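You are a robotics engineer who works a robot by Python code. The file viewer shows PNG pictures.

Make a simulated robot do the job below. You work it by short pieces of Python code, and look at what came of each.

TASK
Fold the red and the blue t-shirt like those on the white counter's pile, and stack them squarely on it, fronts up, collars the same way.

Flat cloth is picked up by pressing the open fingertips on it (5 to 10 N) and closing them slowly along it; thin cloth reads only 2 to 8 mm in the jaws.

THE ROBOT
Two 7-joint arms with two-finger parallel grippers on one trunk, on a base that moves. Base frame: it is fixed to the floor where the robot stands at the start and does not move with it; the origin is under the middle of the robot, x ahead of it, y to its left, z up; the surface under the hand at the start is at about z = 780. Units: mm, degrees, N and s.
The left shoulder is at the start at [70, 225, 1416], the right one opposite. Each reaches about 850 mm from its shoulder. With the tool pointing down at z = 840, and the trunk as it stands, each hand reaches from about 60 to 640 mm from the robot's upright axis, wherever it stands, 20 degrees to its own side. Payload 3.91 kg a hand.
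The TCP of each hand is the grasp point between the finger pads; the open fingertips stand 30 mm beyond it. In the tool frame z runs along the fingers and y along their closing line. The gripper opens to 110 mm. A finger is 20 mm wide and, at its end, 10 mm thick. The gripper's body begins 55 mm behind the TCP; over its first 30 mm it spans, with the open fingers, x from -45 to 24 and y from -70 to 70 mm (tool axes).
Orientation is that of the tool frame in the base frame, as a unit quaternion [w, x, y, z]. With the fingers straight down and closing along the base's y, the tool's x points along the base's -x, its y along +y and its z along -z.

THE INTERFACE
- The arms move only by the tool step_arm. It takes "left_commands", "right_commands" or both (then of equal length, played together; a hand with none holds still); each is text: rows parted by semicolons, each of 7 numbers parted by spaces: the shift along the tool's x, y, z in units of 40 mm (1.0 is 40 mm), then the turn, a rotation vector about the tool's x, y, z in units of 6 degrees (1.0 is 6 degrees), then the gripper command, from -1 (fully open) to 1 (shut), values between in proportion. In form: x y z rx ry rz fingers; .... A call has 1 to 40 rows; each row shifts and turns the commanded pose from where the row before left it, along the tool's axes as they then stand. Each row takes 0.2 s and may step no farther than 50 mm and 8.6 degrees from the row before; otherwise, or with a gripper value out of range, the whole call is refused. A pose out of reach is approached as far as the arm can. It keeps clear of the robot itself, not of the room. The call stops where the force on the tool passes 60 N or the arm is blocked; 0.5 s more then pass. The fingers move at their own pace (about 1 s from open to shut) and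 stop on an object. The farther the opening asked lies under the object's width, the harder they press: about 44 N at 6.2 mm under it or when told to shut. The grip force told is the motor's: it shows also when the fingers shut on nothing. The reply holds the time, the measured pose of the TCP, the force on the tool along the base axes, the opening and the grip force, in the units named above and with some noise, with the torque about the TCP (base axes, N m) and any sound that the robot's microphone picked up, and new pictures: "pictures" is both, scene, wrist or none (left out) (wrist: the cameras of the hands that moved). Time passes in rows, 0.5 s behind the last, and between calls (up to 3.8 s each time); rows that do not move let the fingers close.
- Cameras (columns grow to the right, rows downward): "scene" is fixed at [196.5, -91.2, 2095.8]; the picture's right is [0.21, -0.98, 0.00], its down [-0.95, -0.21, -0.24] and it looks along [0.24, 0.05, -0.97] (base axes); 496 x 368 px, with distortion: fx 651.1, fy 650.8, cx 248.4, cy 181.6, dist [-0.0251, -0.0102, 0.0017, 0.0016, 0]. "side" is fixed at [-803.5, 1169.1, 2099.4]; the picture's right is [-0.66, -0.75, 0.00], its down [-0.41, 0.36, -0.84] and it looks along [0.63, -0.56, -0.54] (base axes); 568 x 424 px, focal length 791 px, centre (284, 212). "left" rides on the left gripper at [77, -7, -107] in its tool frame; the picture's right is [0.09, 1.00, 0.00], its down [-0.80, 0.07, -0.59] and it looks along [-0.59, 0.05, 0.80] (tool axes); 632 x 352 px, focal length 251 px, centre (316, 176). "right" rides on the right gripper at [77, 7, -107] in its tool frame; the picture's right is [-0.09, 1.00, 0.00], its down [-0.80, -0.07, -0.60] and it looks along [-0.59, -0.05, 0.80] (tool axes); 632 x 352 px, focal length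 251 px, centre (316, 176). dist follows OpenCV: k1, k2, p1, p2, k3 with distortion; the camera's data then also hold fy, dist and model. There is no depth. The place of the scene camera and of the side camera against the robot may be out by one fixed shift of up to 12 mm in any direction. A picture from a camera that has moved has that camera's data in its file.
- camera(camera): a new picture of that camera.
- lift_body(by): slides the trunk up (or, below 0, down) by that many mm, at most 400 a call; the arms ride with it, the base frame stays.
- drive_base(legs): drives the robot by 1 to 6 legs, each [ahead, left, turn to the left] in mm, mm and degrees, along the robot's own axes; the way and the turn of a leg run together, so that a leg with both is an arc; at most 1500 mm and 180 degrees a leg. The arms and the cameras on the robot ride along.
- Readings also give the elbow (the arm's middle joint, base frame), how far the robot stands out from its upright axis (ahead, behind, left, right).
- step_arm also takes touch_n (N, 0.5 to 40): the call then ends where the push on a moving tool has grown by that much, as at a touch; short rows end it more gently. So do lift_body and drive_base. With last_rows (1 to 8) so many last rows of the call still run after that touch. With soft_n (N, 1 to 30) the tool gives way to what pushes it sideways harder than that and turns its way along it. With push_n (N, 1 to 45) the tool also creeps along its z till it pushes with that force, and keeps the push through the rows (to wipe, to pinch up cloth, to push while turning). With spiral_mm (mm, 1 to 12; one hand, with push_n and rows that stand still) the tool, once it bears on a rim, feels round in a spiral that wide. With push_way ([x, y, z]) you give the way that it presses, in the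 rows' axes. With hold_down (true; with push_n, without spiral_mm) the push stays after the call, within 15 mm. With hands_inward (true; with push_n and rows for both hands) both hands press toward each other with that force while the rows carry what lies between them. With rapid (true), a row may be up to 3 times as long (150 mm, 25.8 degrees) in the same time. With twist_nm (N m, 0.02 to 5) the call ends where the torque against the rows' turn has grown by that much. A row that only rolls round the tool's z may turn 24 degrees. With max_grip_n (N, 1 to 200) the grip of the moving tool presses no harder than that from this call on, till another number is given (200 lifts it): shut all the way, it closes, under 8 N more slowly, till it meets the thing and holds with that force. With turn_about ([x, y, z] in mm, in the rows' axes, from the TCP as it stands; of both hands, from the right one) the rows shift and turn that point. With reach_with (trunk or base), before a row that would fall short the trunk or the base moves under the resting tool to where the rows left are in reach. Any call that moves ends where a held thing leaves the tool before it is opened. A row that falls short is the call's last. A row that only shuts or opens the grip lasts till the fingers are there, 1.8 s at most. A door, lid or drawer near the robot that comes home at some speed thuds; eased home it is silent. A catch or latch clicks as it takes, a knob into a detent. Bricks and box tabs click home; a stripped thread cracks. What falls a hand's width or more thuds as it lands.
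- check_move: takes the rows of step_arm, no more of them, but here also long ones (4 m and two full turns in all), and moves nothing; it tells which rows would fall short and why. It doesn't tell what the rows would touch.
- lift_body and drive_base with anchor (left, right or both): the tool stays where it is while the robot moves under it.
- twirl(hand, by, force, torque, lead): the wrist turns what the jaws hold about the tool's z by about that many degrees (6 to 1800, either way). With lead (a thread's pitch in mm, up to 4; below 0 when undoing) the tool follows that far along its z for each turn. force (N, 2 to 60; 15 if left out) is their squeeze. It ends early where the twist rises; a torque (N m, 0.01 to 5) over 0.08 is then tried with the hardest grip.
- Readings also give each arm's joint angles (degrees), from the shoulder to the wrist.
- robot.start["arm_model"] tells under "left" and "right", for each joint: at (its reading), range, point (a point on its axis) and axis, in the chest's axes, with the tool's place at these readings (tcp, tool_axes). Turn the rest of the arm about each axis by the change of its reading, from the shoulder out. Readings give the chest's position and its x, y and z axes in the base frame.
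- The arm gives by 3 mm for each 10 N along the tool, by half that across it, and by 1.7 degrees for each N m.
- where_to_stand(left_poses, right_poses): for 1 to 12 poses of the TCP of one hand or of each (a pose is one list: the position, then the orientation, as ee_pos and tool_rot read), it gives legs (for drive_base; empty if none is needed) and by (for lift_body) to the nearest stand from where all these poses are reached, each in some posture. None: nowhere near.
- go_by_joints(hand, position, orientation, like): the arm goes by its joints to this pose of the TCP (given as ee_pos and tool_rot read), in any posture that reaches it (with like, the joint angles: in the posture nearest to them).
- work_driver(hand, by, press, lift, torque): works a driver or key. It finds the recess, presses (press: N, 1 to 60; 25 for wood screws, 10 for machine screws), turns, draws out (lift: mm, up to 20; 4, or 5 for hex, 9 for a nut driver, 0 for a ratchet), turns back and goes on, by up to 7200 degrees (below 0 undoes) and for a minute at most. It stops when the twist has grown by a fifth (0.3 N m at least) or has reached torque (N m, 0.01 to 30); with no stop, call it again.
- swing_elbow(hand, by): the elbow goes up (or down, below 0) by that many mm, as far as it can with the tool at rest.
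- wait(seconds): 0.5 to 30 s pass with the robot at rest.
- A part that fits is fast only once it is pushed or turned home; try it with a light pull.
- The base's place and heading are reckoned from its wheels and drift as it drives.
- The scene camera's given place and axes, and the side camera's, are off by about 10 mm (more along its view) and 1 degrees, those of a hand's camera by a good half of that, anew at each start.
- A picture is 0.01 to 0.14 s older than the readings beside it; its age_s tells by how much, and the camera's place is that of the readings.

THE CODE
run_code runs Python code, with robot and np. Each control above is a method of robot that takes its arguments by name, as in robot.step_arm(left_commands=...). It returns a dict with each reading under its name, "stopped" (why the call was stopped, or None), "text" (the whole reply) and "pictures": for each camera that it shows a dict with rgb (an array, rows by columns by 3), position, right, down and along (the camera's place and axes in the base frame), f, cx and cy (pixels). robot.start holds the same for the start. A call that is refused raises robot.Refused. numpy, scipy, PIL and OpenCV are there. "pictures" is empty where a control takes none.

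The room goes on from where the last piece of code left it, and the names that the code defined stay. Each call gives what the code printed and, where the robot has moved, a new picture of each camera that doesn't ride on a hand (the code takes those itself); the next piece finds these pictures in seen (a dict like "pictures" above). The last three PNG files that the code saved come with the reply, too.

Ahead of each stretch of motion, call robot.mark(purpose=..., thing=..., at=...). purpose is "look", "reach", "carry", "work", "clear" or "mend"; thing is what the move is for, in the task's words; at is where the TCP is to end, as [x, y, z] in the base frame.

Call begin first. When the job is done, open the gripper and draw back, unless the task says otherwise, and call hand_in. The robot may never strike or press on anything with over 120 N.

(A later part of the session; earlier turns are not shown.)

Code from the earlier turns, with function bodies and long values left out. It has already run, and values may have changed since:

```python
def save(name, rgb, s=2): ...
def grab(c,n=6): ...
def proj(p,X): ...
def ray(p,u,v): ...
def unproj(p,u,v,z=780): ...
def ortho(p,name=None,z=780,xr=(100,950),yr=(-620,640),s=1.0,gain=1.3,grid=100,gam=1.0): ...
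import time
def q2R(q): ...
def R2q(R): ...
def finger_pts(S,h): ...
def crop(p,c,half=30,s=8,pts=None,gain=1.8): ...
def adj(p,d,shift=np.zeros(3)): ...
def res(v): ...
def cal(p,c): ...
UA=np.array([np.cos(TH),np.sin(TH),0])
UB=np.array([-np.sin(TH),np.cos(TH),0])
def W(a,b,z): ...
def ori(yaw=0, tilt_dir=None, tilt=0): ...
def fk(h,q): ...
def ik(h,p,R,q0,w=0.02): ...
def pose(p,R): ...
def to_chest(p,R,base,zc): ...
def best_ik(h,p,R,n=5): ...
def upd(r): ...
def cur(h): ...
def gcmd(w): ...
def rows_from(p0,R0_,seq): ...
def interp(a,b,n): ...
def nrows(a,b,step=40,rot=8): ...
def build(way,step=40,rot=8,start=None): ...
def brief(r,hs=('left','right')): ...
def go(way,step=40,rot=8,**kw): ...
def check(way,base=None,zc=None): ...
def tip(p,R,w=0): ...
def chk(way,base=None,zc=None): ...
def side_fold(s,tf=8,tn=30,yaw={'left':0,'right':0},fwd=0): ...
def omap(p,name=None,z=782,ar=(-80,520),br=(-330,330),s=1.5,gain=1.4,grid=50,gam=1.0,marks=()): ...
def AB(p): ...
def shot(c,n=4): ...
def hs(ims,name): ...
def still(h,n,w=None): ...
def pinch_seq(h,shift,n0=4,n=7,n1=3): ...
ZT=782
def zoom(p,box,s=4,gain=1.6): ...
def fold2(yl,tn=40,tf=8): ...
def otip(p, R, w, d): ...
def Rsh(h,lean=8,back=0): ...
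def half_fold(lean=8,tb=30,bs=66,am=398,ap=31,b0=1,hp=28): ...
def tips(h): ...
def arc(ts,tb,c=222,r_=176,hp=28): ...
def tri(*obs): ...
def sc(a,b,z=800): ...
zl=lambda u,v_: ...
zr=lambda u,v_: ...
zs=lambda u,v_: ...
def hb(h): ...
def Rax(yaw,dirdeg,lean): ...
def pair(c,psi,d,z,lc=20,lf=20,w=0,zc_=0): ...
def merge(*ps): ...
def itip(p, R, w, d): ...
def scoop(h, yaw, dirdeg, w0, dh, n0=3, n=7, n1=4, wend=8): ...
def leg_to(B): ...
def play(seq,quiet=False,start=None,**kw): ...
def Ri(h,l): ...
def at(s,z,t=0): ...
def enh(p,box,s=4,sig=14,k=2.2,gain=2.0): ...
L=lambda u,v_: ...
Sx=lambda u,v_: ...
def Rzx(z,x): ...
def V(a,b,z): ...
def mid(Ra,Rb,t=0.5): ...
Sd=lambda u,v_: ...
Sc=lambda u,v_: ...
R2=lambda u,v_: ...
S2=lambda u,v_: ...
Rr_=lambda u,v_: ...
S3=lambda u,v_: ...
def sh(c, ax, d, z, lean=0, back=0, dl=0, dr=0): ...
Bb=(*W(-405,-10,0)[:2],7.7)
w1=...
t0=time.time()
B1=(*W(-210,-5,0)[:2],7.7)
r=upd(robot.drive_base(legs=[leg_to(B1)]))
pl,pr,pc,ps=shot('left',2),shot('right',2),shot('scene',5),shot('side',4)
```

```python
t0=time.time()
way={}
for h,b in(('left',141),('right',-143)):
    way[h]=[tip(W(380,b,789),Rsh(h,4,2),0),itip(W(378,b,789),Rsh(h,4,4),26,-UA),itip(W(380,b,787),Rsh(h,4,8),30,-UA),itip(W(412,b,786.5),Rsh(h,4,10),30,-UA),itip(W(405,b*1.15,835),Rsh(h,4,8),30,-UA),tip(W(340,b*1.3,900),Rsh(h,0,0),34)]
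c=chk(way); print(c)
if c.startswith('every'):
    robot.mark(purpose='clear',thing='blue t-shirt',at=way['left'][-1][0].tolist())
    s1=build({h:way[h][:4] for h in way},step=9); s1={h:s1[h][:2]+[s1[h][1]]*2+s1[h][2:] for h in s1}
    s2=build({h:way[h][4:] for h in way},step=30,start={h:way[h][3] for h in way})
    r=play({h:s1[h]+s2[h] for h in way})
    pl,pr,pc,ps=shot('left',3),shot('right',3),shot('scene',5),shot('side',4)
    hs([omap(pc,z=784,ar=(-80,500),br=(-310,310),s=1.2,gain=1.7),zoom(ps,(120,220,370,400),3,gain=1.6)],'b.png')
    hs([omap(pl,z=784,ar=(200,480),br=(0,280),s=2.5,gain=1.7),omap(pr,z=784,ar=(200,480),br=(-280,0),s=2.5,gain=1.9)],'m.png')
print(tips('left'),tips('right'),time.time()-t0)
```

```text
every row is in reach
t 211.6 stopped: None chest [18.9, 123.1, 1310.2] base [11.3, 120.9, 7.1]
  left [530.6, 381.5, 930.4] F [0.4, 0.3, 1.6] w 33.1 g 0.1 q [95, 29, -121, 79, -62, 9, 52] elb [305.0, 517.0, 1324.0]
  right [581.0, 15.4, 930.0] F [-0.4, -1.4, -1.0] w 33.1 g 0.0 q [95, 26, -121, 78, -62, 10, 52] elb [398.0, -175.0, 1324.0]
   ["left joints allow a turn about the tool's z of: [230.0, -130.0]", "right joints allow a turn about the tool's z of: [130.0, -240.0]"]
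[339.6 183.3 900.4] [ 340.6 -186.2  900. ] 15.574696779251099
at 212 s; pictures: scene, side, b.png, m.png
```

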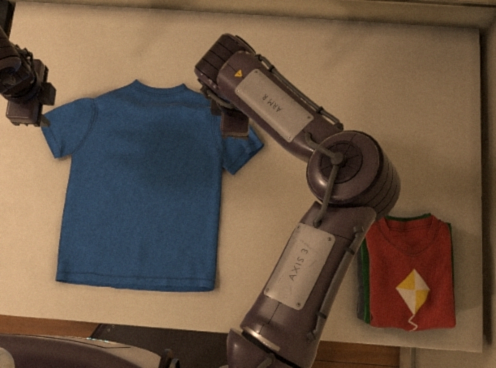

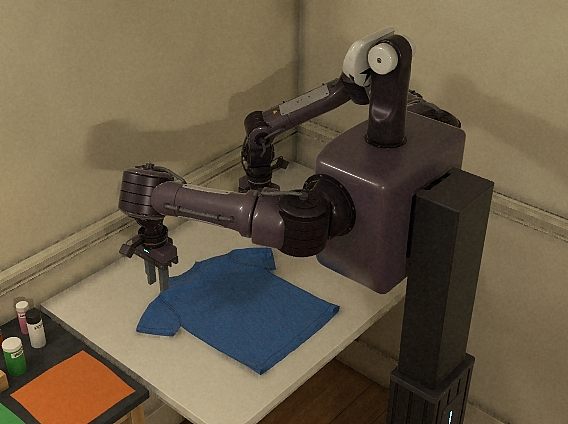

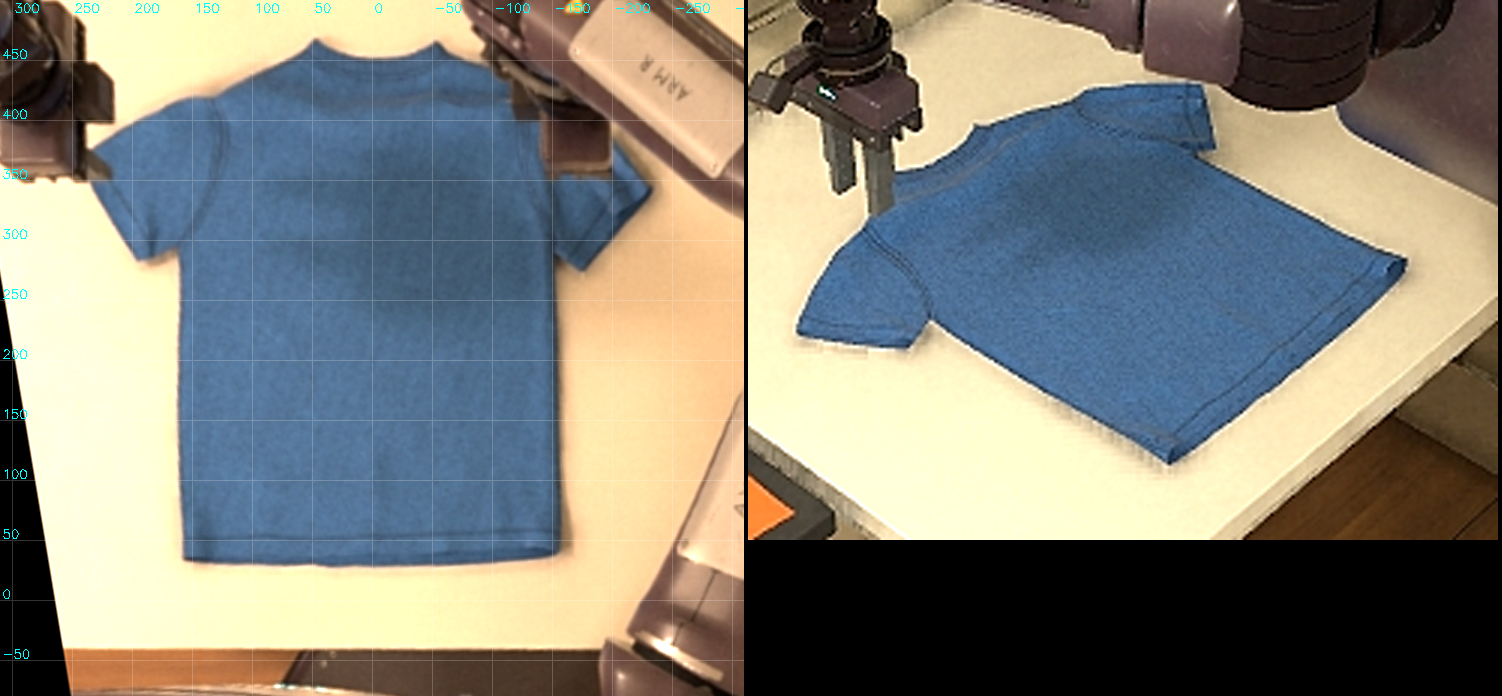

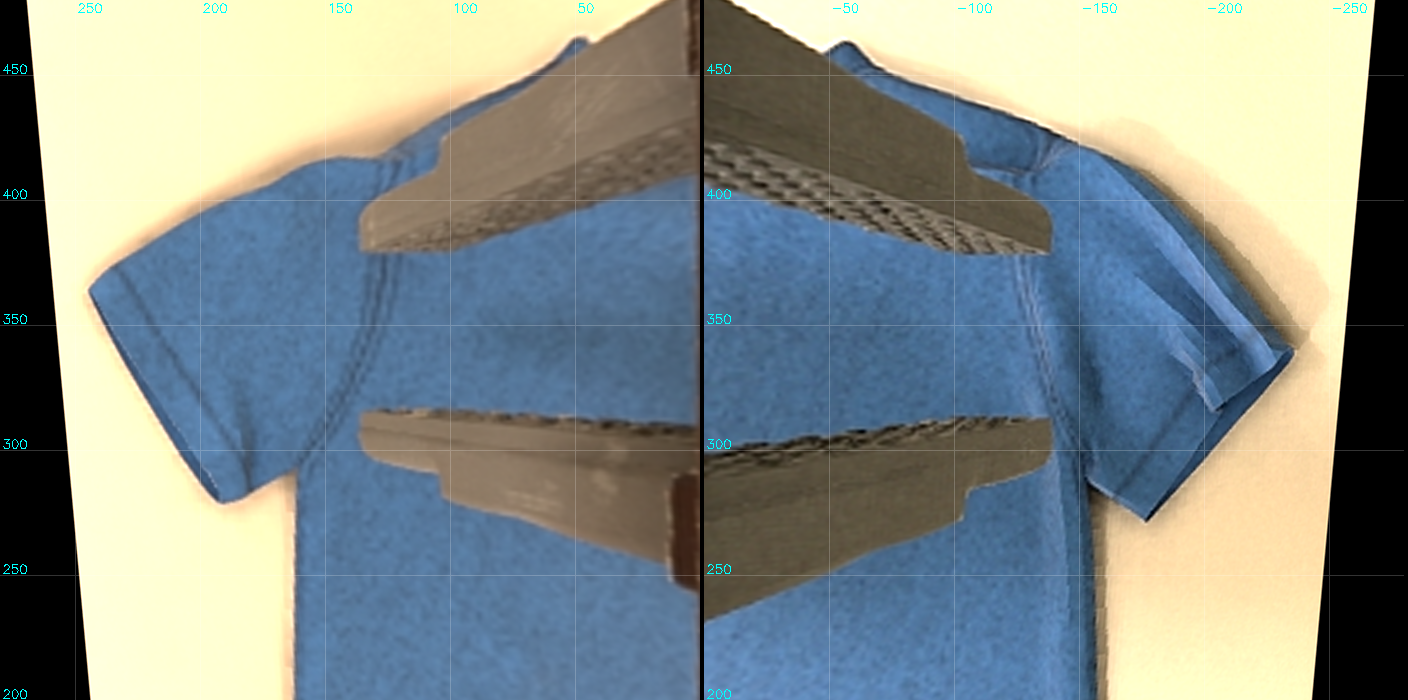

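```python
YAW={'left':7.7-180,'right':7.7+180}
def fold_plan(s,a_n,bm_n,bp_n,a_f,bm_f,bp_f,hf=0):
    far,near=('left','right') if s>0 else ('right','left'); td=7.7+90*s
    Rn=lambda t:ori(YAW[near],td,t); Rf=lambda t:ori(YAW[far],td,t)
    cn=(bm_n+bp_n)/2; rn=(bm_n-bp_n)/2; cf=(bm_f+bp_f)/2; rf=(bm_f-bp_f)/2
    N=[(cn+0.65*rn,21,5),(cn,40,15),(cn-0.72*rn,43,25),(bp_n-3,32,28),(bp_n+2,17,28)]
    Fa=[(cf+0.81*rf,0.51*rf,0),(cf+0.34*rf,0.88*rf,2),(cf-0.26*rf,0.95*rf,4),(cf-0.78*rf,0.68*rf,4),(bp_f,18+hf,4)]
    fold={near:[tip(W(a_n,s*b,ZT+h_),Rn(t),0) for b,h_,t in N],far:[tip(W(a_f,s*b,ZT+h_),Rf(t),0) for b,h_,t in Fa]}
    rel={near:[otip(W(a_n,s*(bp_n+30),ZT+23),Rn(5),46,s*UB),otip(W(a_n+2,s*(bp_n+20),ZT+13),Rn(-16),46,s*UB),otip(W(a_n+4,s*(bp_n-42),ZT+10),Rn(-16),40,s*UB),otip(W(a_n+6,s*(bp_n-46),ZT+50),Rn(-10),40,s*UB)],
         far:[otip(W(a_f-2,s*(bp_f+35),ZT+19+hf),Rf(-2),60,s*UB),otip(W(a_f-4,s*(bp_f+30),ZT+10+hf),Rf(-12),60,s*UB),otip(W(a_f+6,s*(bp_f-56),ZT+9+hf),Rf(-16),40,s*UB),otip(W(a_f+4,s*(bp_f-52),ZT+52),Rf(-16),40,s*UB)]}
    hov={near:[tip(W(a_n,s*(bm_n+15),ZT+40),Rn(0),30),tip(W(a_n,s*(bm_n+15),ZT),Rn(0),30)],far:[tip(W(a_f,s*(bm_f+16),ZT+40),Rf(0),32),tip(W(a_f,s*(bm_f+16),ZT),Rf(0),32)]}
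    return hov,fold,rel
h1,fo1,re1=fold_plan(1,48,123,68,345,194,6); h2,fo2,re2=fold_plan(-1,50,120,72,328,186,14,3)
ap1={'left':[tip(W(345,210,880),ori(7.7-135),32)],'right':[tip(W(120,-40,890),ori(7.7+140),30)]}
sw={'left':[tip(W(220,70,ZT+85),ori(YAW['left']),30),tip(W(70,-70,ZT+65),ori(YAW['left']),30)],'right':[tip(W(160,-190,ZT+85),ori(YAW['right']),32),tip(W(310,-205,ZT+65),ori(YAW['right']),32)]}
allw={h:ap1[h]+h1[h]+fo1[h]+re1[h]+sw[h]+h2[h]+fo2[h]+re2[h] for h in ap1}
print(chk(allw))
for da in (-190,-175): print(da,chk(allw,(*W(da,0,0)[:2],7.7)))
```

```text
left hand would fall short: row 23, 24 (row 23: the arm would meet the other arm; short by 3.0 mm and 20.0 degrees
-190 left hand would fall short: row 23, 24 (row 23: the arm would meet the other arm; short by 3.0 mm and 20.0 degrees
-175 left hand would fall short: row 23, 24 (row 23: the arm would meet the other arm; short by 3.0 mm and 19.0 degrees
at 212 s; pictures: scene, side
```

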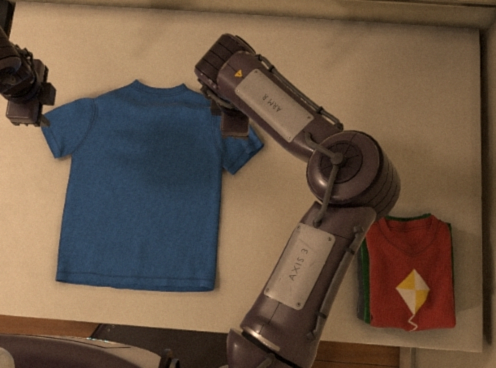

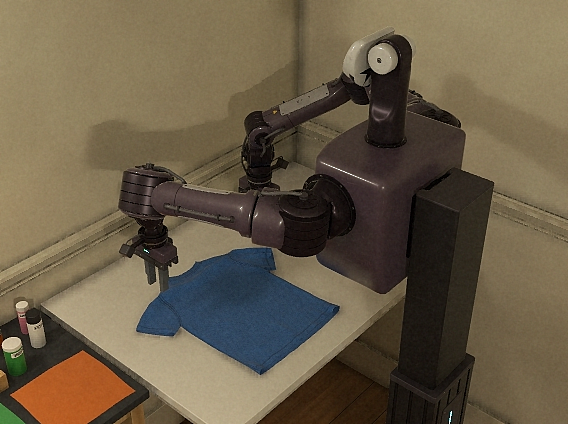

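```python
t0=time.time()
robot.mark(purpose='reach',thing='blue t-shirt',at=W(345,195,812).tolist())
r=go({h:ap1[h]+h1[h][:1] for h in ap1})
hs([omap(shot('left'),z=784,ar=(240,440),br=(100,300),s=3,gain=1.6,marks=[(345,194),(345,226)]),omap(shot('right'),z=784,ar=(-30,170),br=(30,230),s=3,gain=1.6,marks=[(48,123),(48,153)])],'m.png')
omap(shot('scene',5),'s.png',z=784,ar=(-40,500),br=(-290,290),s=1.4,gain=1.7)
print(time.time()-t0)
```

```text
t 214.7 stopped: None chest [17.1, 124.4, 1309.8] base [11.3, 120.9, 7.1]
  left [532.4, 409.0, 851.7] F [0.0, 1.2, 2.3] w 33.1 g 0.1 q [87, 26, -127, 69, -53, 10, -43] elb [312.0, 504.0, 1283.0]
  right [247.1, 299.0, 854.2] F [-0.1, 0.6, -0.4] w 29.9 g 0.1 q [75, -20, -117, 84, -67, -11, 14] elb [357.0, 59.0, 1231.0]
   ["left joints allow a turn about the tool's z of: [140.0, -240.0]", "right joints allow a turn about the tool's z of: [170.0, 0.0]"]
5.469683647155762
at 215 s; pictures: scene, side, m.png, s.png
```

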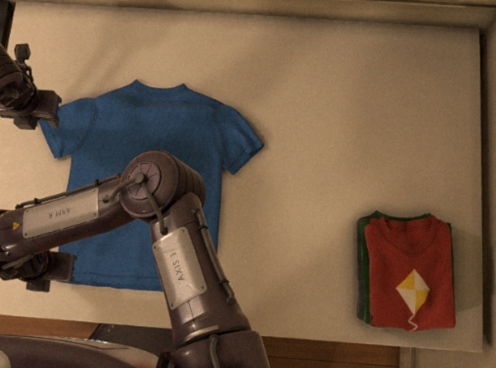

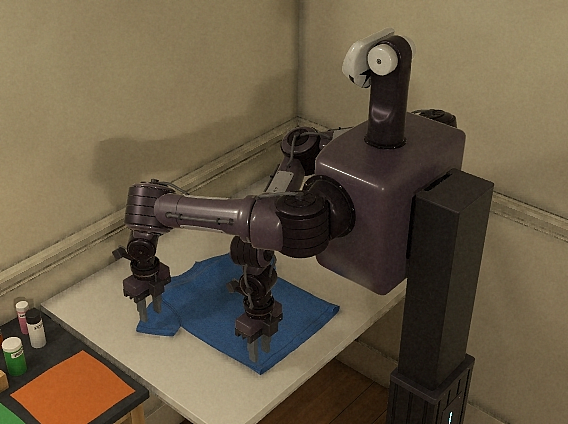

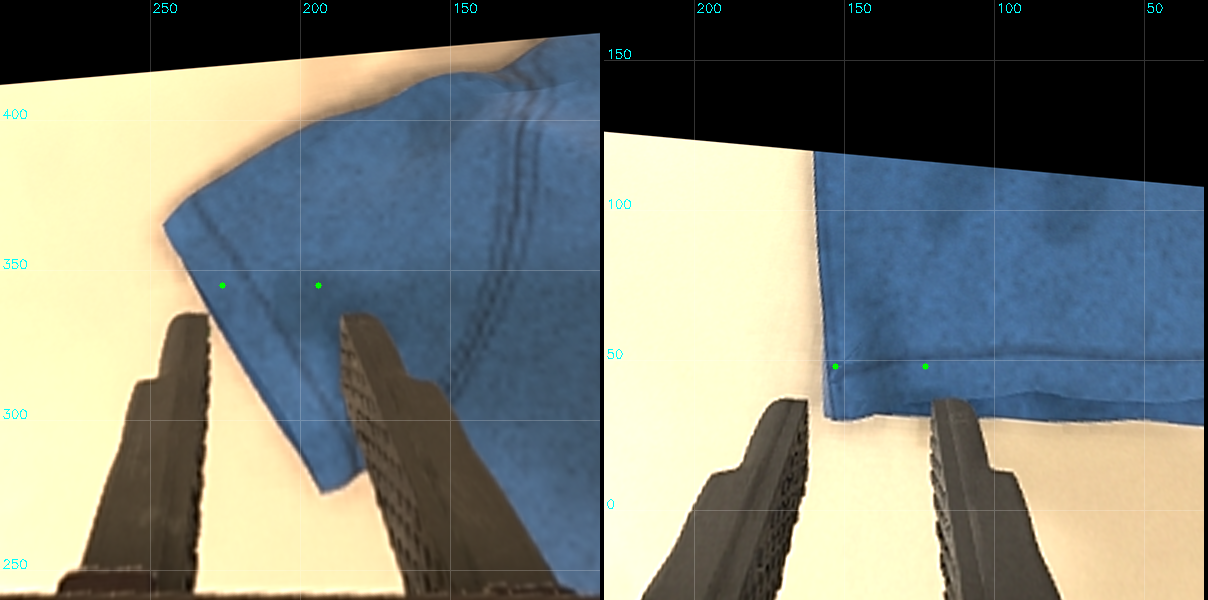

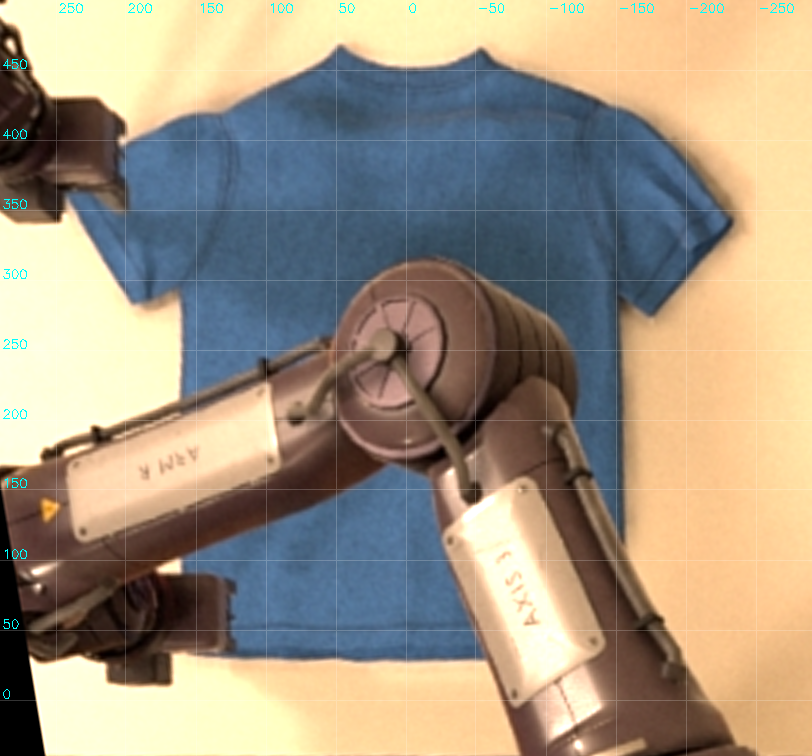

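```python
t0=time.time()
robot.mark(purpose='reach',thing='blue t-shirt',at=W(348,197,812).tolist())
r=go({'left':[tip(W(348,213,784.5),ori(YAW['left']),32)],'right':[tip(W(49,137,784.5),ori(YAW['right']),30)]},step=18,quiet=True)
r=play({'left':pinch_seq('left',-16*UB,n0=4,n=6,n1=5),'right':pinch_seq('right',-15*UB,n0=4,n=6,n1=5)},push_n=8)
hs([zoom(shot(h),(150,0,480,230),2,gain=1.6) for h in('left','right')],'w.png')
omap(shot('scene',5),'s.png',z=784,ar=(-40,500),br=(-290,290),s=1.4,gain=1.7)
print(tips('left'),tips('right'),time.time()-t0)
```

```text
t 220.7 stopped: None chest [15.8, 124.3, 1310.1] base [11.3, 120.9, 7.1]
  left [537.8, 396.2, 812.0] F [0.1, 1.9, 7.2] w 2.2 g 44.2 q [81, 20, -127, 60, -50, 11, -43] elb [320.0, 478.0, 1253.0]
  right [250.6, 283.8, 812.8] F [0.3, 2.7, 8.5] w 3.2 g 12.6 q [67, -16, -117, 80, -66, -19, 7] elb [352.0, 38.0, 1190.0]
   ["left joints allow a turn about the tool's z of: [140.0, -360.0]", "right joints allow a turn about the tool's z of: [180.0, -40.0]"]
[348.9 197.1 782. ] [ 49.1 124.2 782.8] 18.545970916748047
at 221 s; pictures: scene, side, w.png, s.png
```

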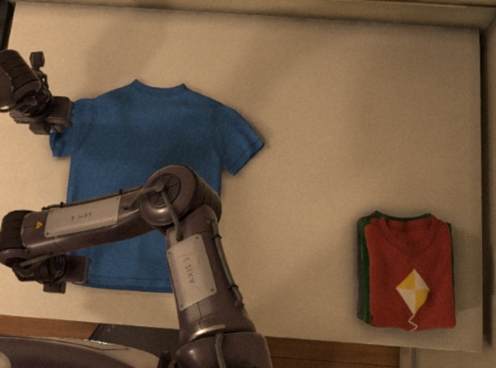

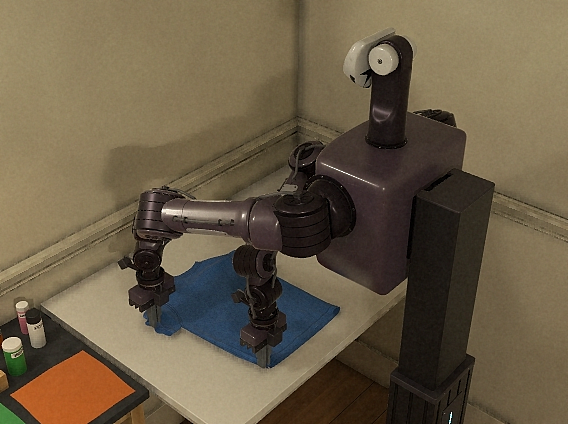

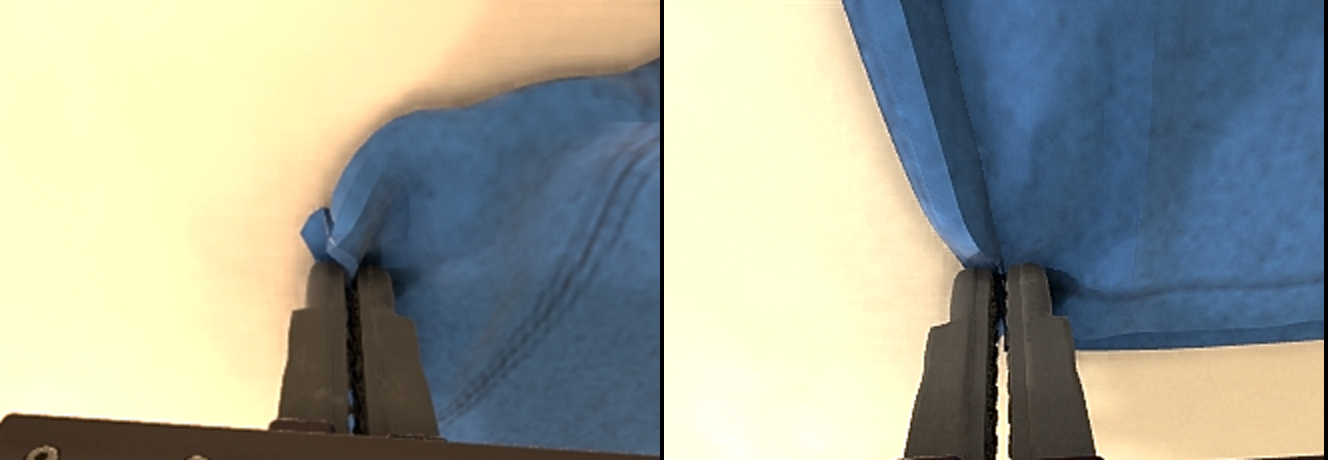

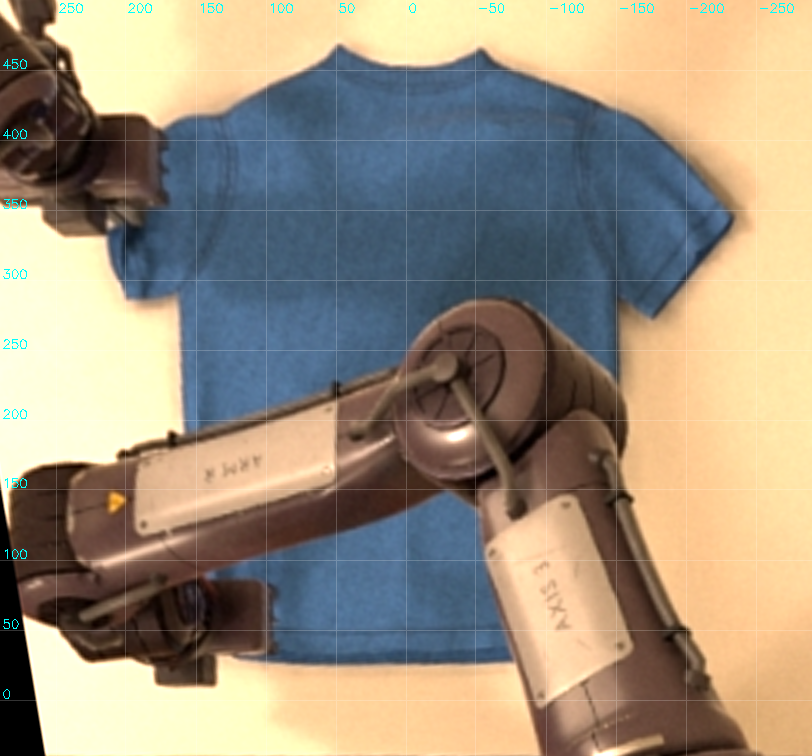

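```python
t0=time.time()
h1,fo1,re1=fold_plan(1,49,124,63,349,197,-4)
c=chk({h:fo1[h]+re1[h] for h in fo1}); print(c)
if c.startswith('every'):
    robot.mark(purpose='work',thing='blue t-shirt',at=fo1['left'][-1][0].tolist())
    r=go(fo1,step=22,rot=6)
    hs([zoom(shot(h),(50,0,580,230),1.4,gain=1.6) for h in('left','right')],'w.png')
    hs([omap(shot('scene',5),z=787,ar=(-10,500),br=(-250,200),s=1.4,gain=1.7),zoom(shot('side'),(150,230,360,385),4,gain=1.6)],'s.png')
print(tips('left'),tips('right'),time.time()-t0)
```

```text
every row is in reach
t 224.9 stopped: None chest [17.4, 122.1, 1310.1] base [11.3, 120.9, 7.1]
  right [261.8, 210.0, 822.6] F [0.0, -0.3, 0.9] w 2.9 g 10.2 q [68, 21, -123, 109, -25, -26, -21] elb [380.0, -150.0, 1192.0]
  left [564.4, 194.9, 827.8] F [-0.2, -0.1, 1.2] w 2.2 g 44.6 q [75, -14, -127, 32, -62, 16, -35] elb [336.0, 301.0, 1225.0]
   ["left joints allow a turn about the tool's z of: [150.0, -310.0]", "right joints allow a turn about the tool's z of: [300.0, -170.0]"]
[348.1  -3.9 797.9] [ 50.4  63.4 796.1] 18.52685284614563
at 225 s; pictures: scene, side, w.png, s.png
```

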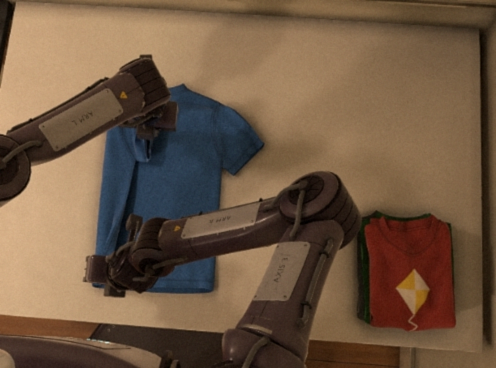

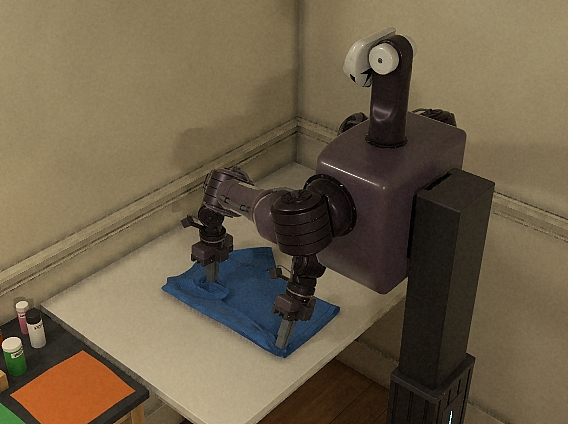

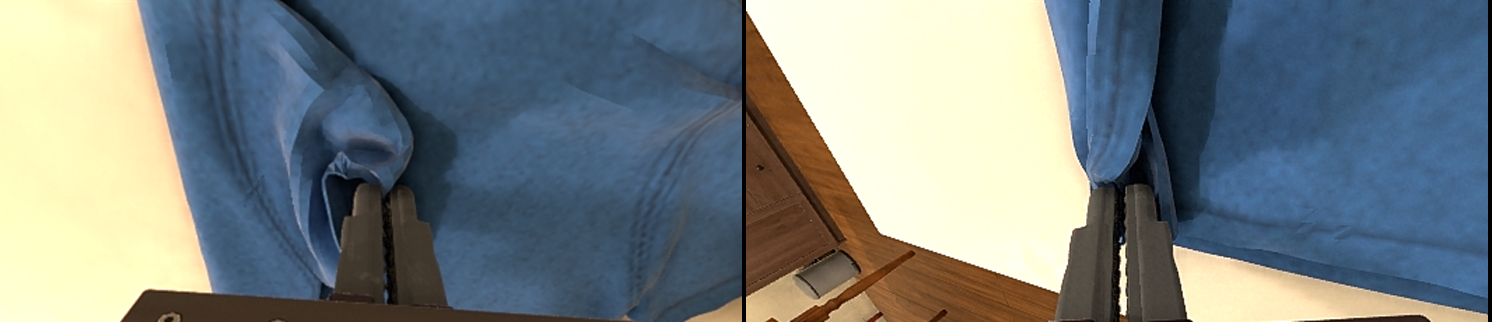

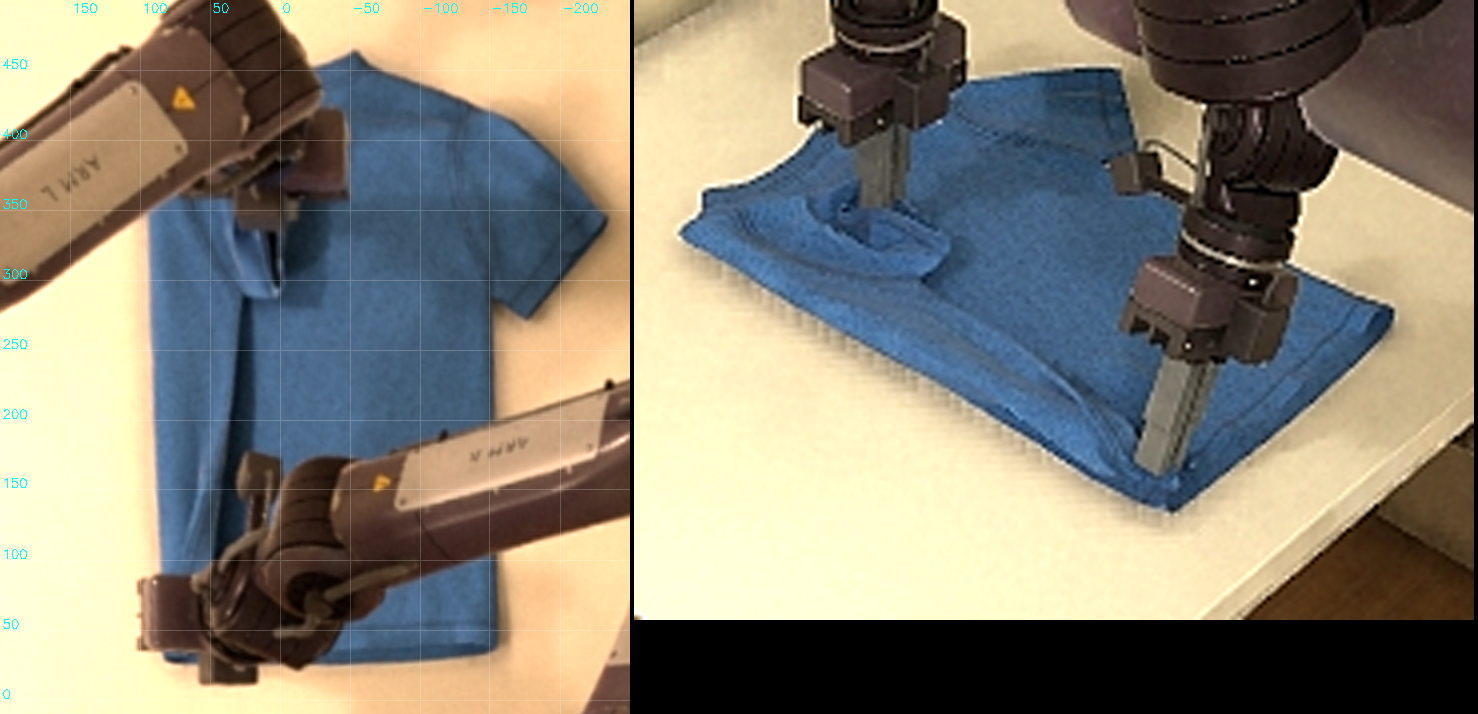

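```python
t0=time.time()
Rf=lambda t:ori(YAW['left'],97.7,t); Rn=lambda t:ori(YAW['right'],97.7,t)
pre={'left':[tip(W(349,-17,ZT+20),Rf(4),0)],'right':[tip(W(49,64,ZT+18),Rn(28),0)]}
rel={'left':[tip(W(349,-20,ZT+46),Rf(0),24),otip(W(346,36,ZT+42),Rf(-10),56,UB),otip(W(344,34,ZT+12),Rf(-14),56,UB),otip(W(350,-68,ZT+8),Rf(-16),40,UB),otip(W(346,-64,ZT+52),Rf(-16),40,UB)],
     'right':[tip(W(49,58,ZT+34),Rn(15),26),otip(W(50,86,ZT+30),Rn(0),46,UB),otip(W(51,82,ZT+14),Rn(-8),46,UB),otip(W(54,20,ZT+11),Rn(-8),40,UB),otip(W(56,16,ZT+50),Rn(-5),40,UB)]}
c=chk({h:pre[h]+rel[h] for h in pre}); print(c)
if c.startswith('every'):
    s1=build(pre,step=7); st={h:pre[h][-1] for h in pre}
    s2={h:[(st[h][0],st[h][1],w_) for w_ in (20,)] for h in pre}; st={h:s2[h][-1] for h in pre}
    s3=build(rel,step=16,rot=7,start=st)
    robot.mark(purpose='work',thing='blue t-shirt',at=rel['left'][-1][0].tolist())
    r=play({h:s1[h]+s2[h]+s3[h] for h in pre})
    hs([zoom(shot(h),(50,0,580,230),1.4,gain=1.6) for h in('left','right')],'w.png')
    hs([omap(shot('scene',5),z=787,ar=(-10,500),br=(-250,200),s=1.4,gain=1.7),zoom(shot('side'),(150,230,360,385),4,gain=1.6)],'s.png')
print(time.time()-t0)
```

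```text
every row is in reach
t 229.6 stopped: None chest [17.4, 122.3, 1309.7] base [11.3, 120.9, 7.1]
  left [571.6, 123.6, 869.6] F [-1.0, 1.1, 0.1] w 40.3 g 0.0 q [78, -3, -112, 48, -53, 13, -33] elb [345.0, 356.0, 1240.0]
  right [274.9, 156.1, 864.6] F [-0.4, 0.0, -1.3] w 40.0 g 0.1 q [79, 2, -118, 107, -71, -18, 15] elb [399.0, -46.0, 1245.0]
   ["left joints allow a turn about the tool's z of: [170.0, -270.0]", "right joints allow a turn about the tool's z of: [160.0, -190.0]"]
17.827592372894287
at 230 s; pictures: scene, side, w.png, s.png
```

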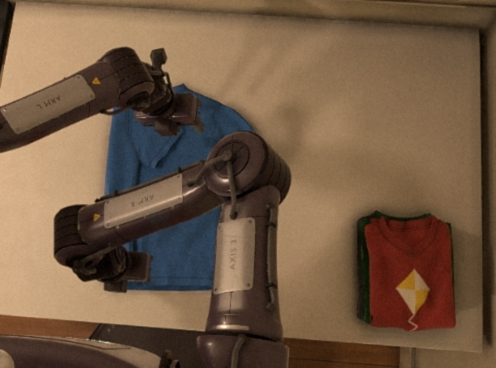

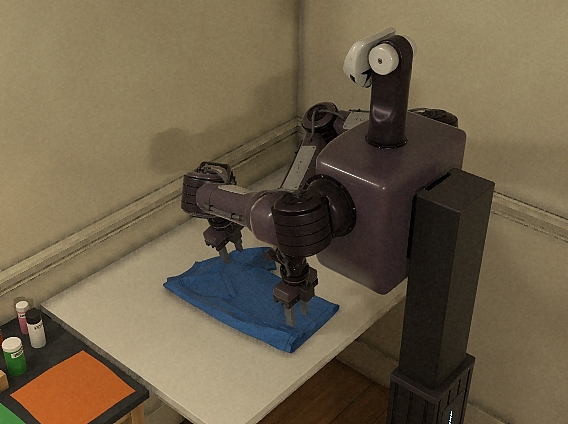

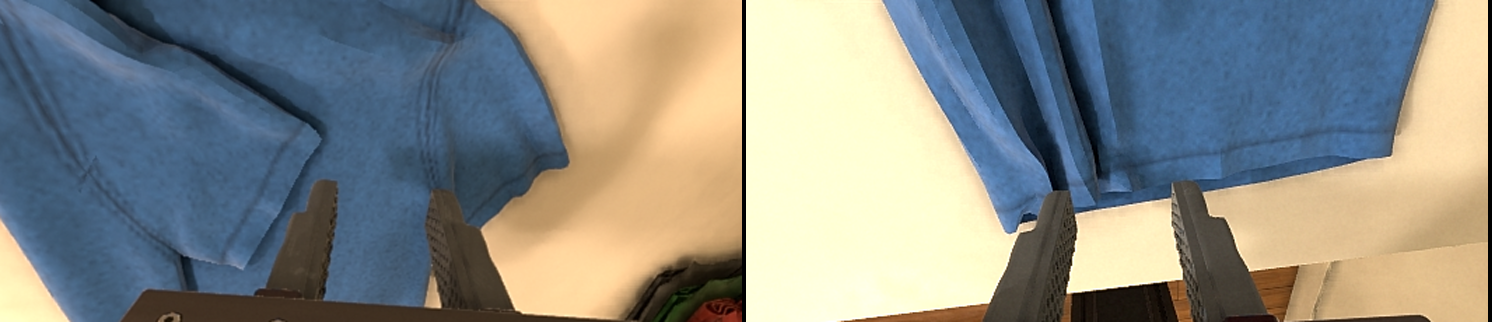

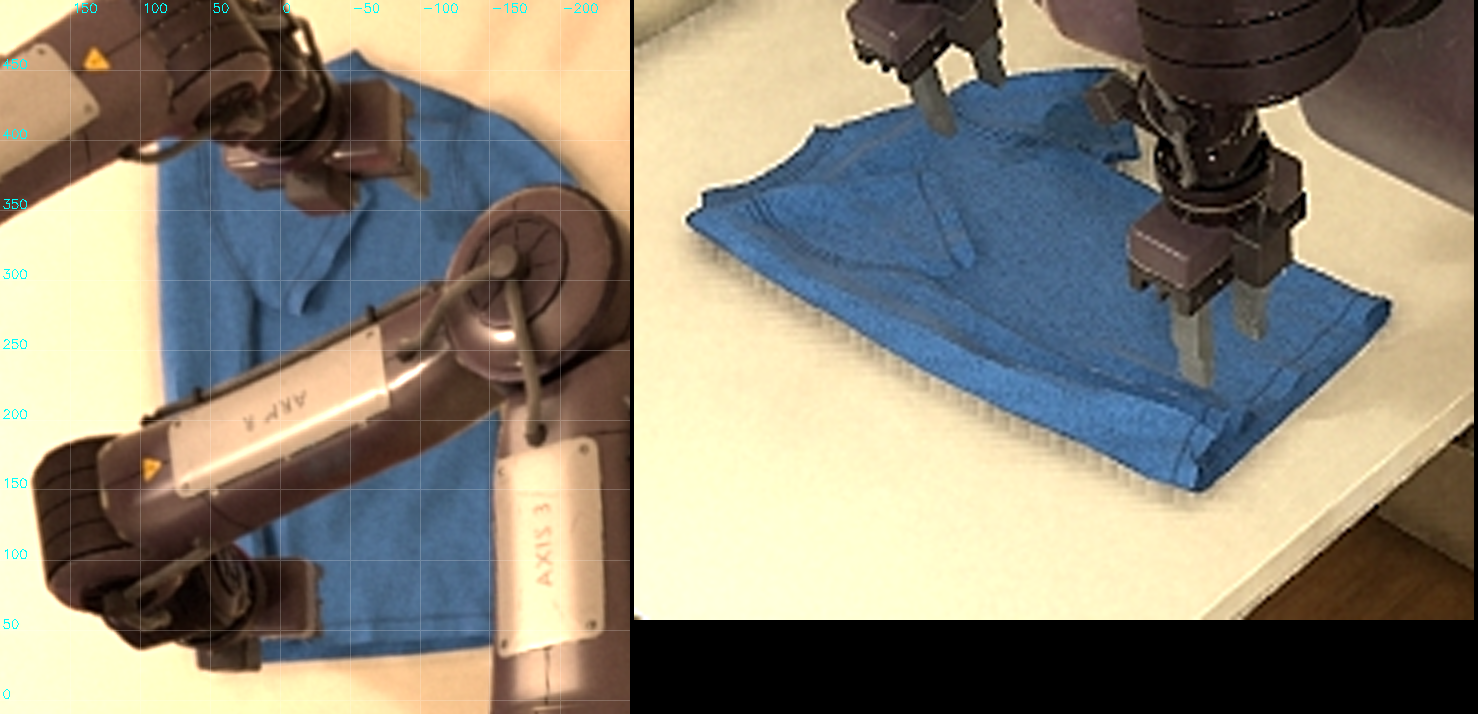

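```python
pr=shot('right',6); ps=shot('side',8)
hs([omap(pr,z=785,ar=(0,150),br=(-180,110),s=3.2,gain=1.6),enh(pr,(170,0,340,190),3.2,gain=1.3,k=1.2)],'m.png')
hs([omap(ps,z=785,ar=(-10,500),br=(-200,160),s=1.5,gain=1.6),enh(ps,(250,300,345,365),9,gain=1.4,k=1.2)],'s.png')
```

```text
at 230 s; pictures: m.png, s.png
```

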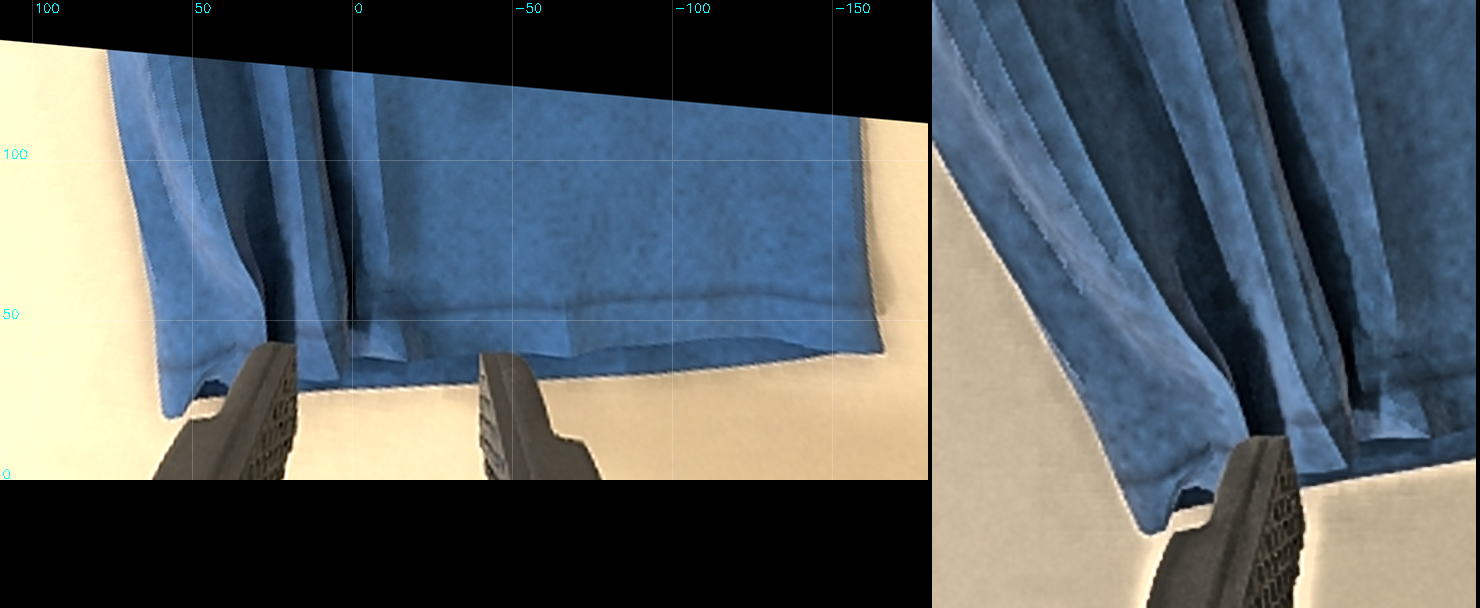

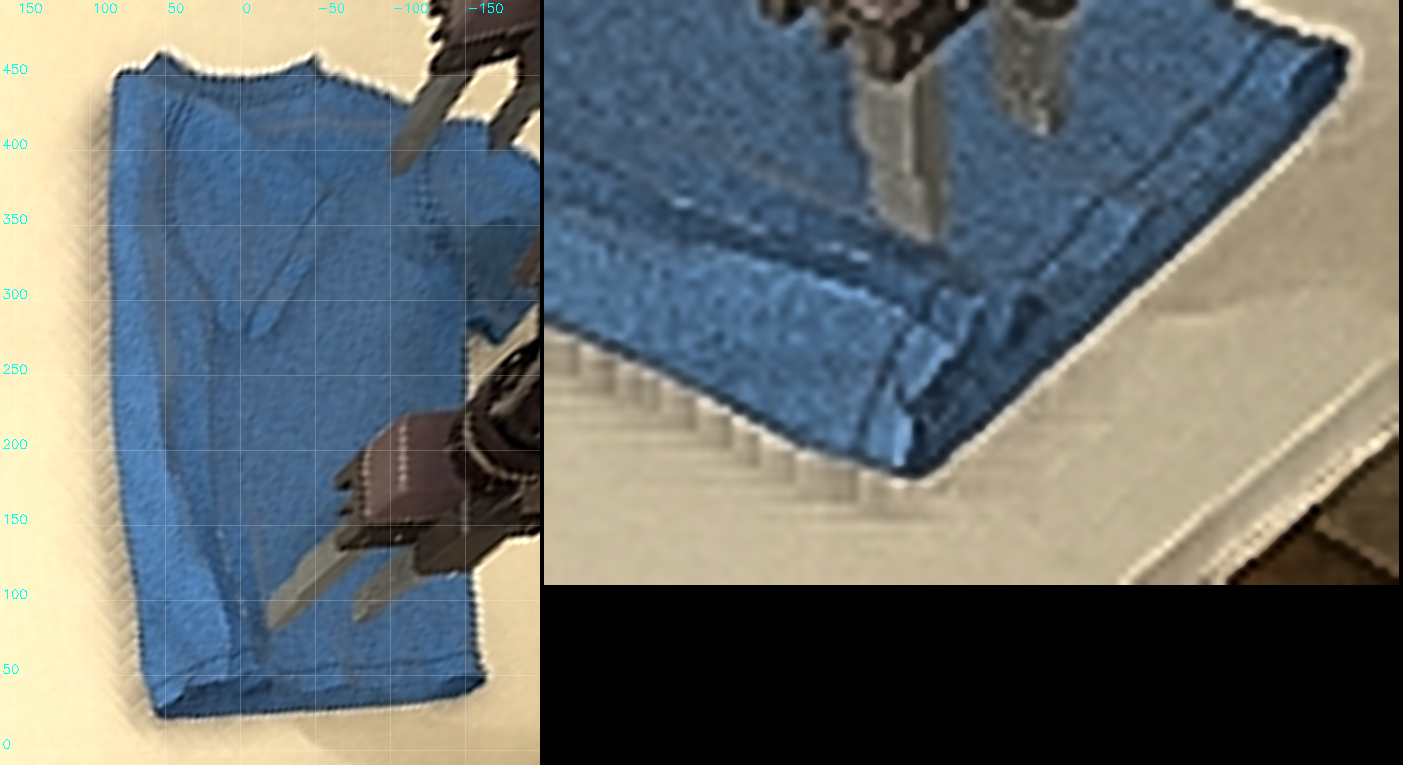

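```python
t0=time.time()
R_=ori(YAW['right'])
way={'right':[tip(W(68,36,ZT+42),R_,6),tip(W(68,38,ZT+5),R_,6),tip(W(69,56,ZT+5),R_,6),tip(W(72,56,ZT+50),R_,14)]}
c=chk(way); print(c)
if c.startswith('every'):
    robot.mark(purpose='mend',thing='blue t-shirt',at=way['right'][2][0].tolist())
    r=go(way,step=12)
    pr=shot('right',4); ps=shot('side',6)
    hs([omap(pr,z=785,ar=(0,170),br=(-180,110),s=2.8,gain=1.6),omap(ps,z=785,ar=(-10,500),br=(-200,160),s=1.5,gain=1.6)],'m.png')
print(time.time()-t0)
```

```text
every row is in reach
t 233.3 stopped: None chest [17.5, 122.8, 1309.3] base [11.3, 120.9, 7.1]
  right [282.5, 219.8, 861.7] F [0.4, -0.7, -2.7] w 14.8 g 0.2 q [78, -4, -116, 98, -67, -16, 11] elb [392.0, -19.0, 1237.0]
   ["right joints allow a turn about the tool's z of: [170.0, -150.0]"]
9.170516729354858
at 233 s; pictures: scene, side, m.png
```

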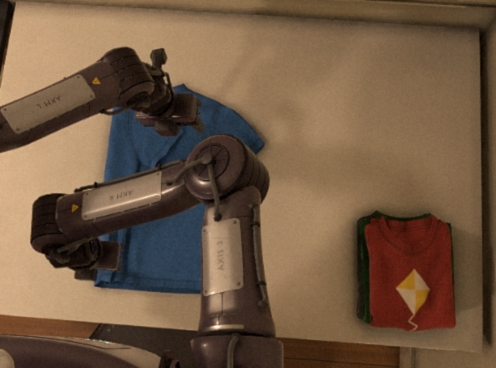

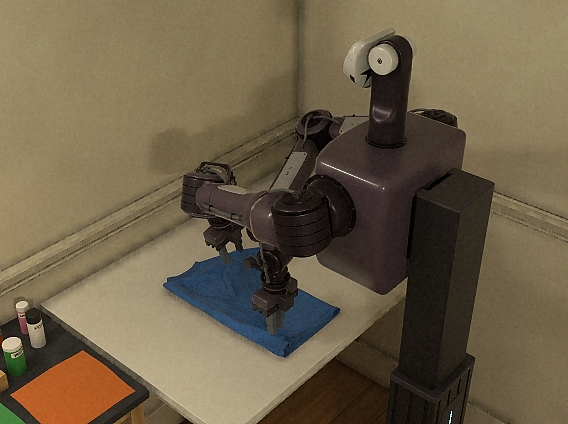

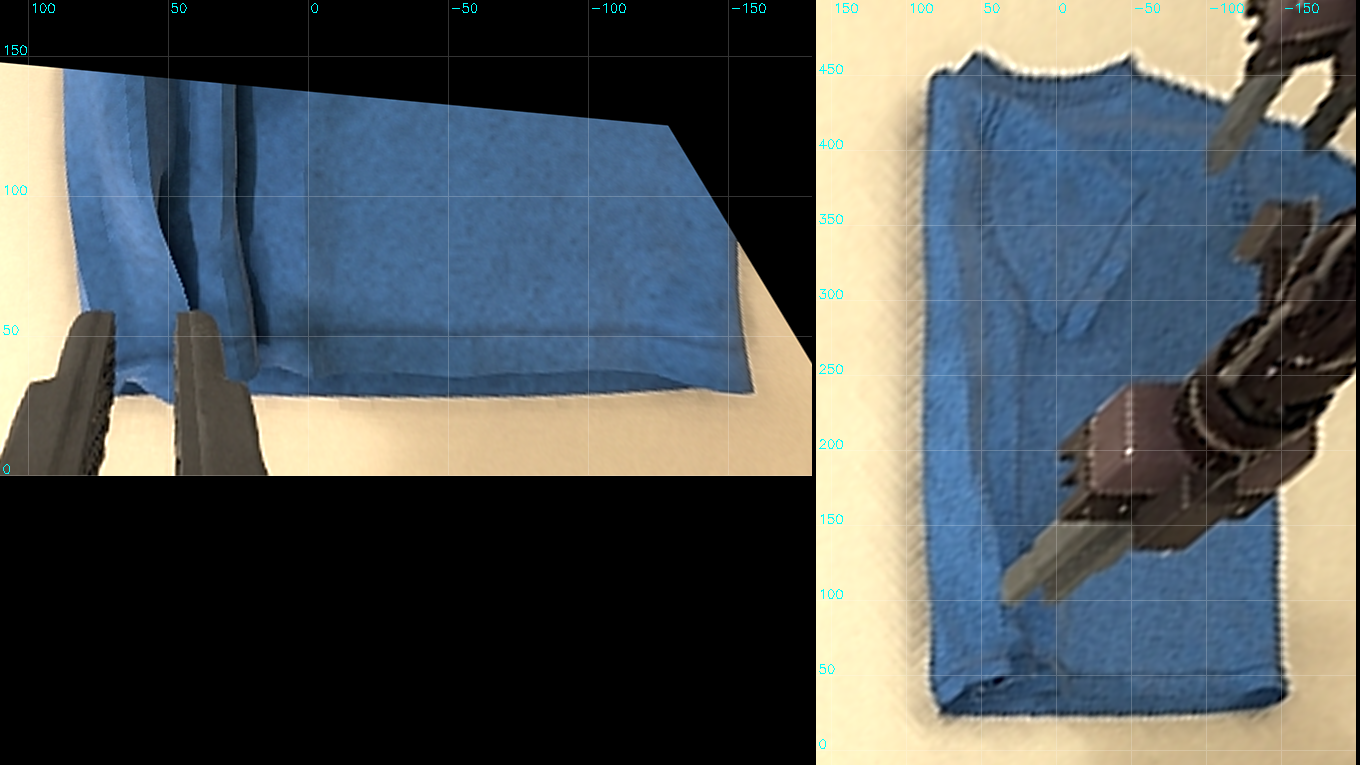

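```python
t0=time.time()
sw={'left':[tip(W(250,60,ZT+85),ori(YAW['left']),30),tip(W(90,-40,ZT+70),ori(YAW['left']),26),tip(W(48,-138,ZT+42),ori(YAW['left']),26)],
    'right':[tip(W(110,-160,ZT+85),ori(YAW['right']),32),tip(W(280,-215,ZT+70),ori(YAW['right']),32),tip(W(330,-206,ZT+42),ori(YAW['right']),32)]}
c=chk(sw); print(c)
if c.startswith('every'):
    robot.mark(purpose='reach',thing='blue t-shirt',at=W(330,-190,812).tolist())
    r=go(sw)
    hs([omap(shot('left'),z=786,ar=(-30,170),br=(-230,-30),s=3,gain=1.6,marks=[(48,-125),(48,-151)]),omap(shot('right'),z=786,ar=(240,440),br=(-290,-90),s=3,gain=1.6,marks=[(330,-190),(330,-222)])],'m.png')
    omap(shot('scene',5),'s.png',z=786,ar=(-40,500),br=(-290,200),s=1.4,gain=1.7)
print(time.time()-t0)
```

```text
every row is in reach
t 237.2 stopped: None chest [17.5, 120.7, 1310.2] base [11.3, 120.9, 7.1]
  left [286.8, 21.1, 854.7] F [-1.5, 1.4, 0.8] w 27.4 g 0.1 q [70, -15, -111, 85, -72, -18, 11] elb [328.0, 293.0, 1206.0]
  right [573.7, -6.0, 853.2] F [-1.4, -1.6, -0.4] w 32.4 g 0.0 q [86, 26, -124, 72, -54, 7, -41] elb [398.0, -172.0, 1281.0]
   ["left joints allow a turn about the tool's z of: [60.0, -170.0]", "right joints allow a turn about the tool's z of: [240.0, -140.0]"]
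5.655246734619141
at 237 s; pictures: scene, side, m.png, s.png
```

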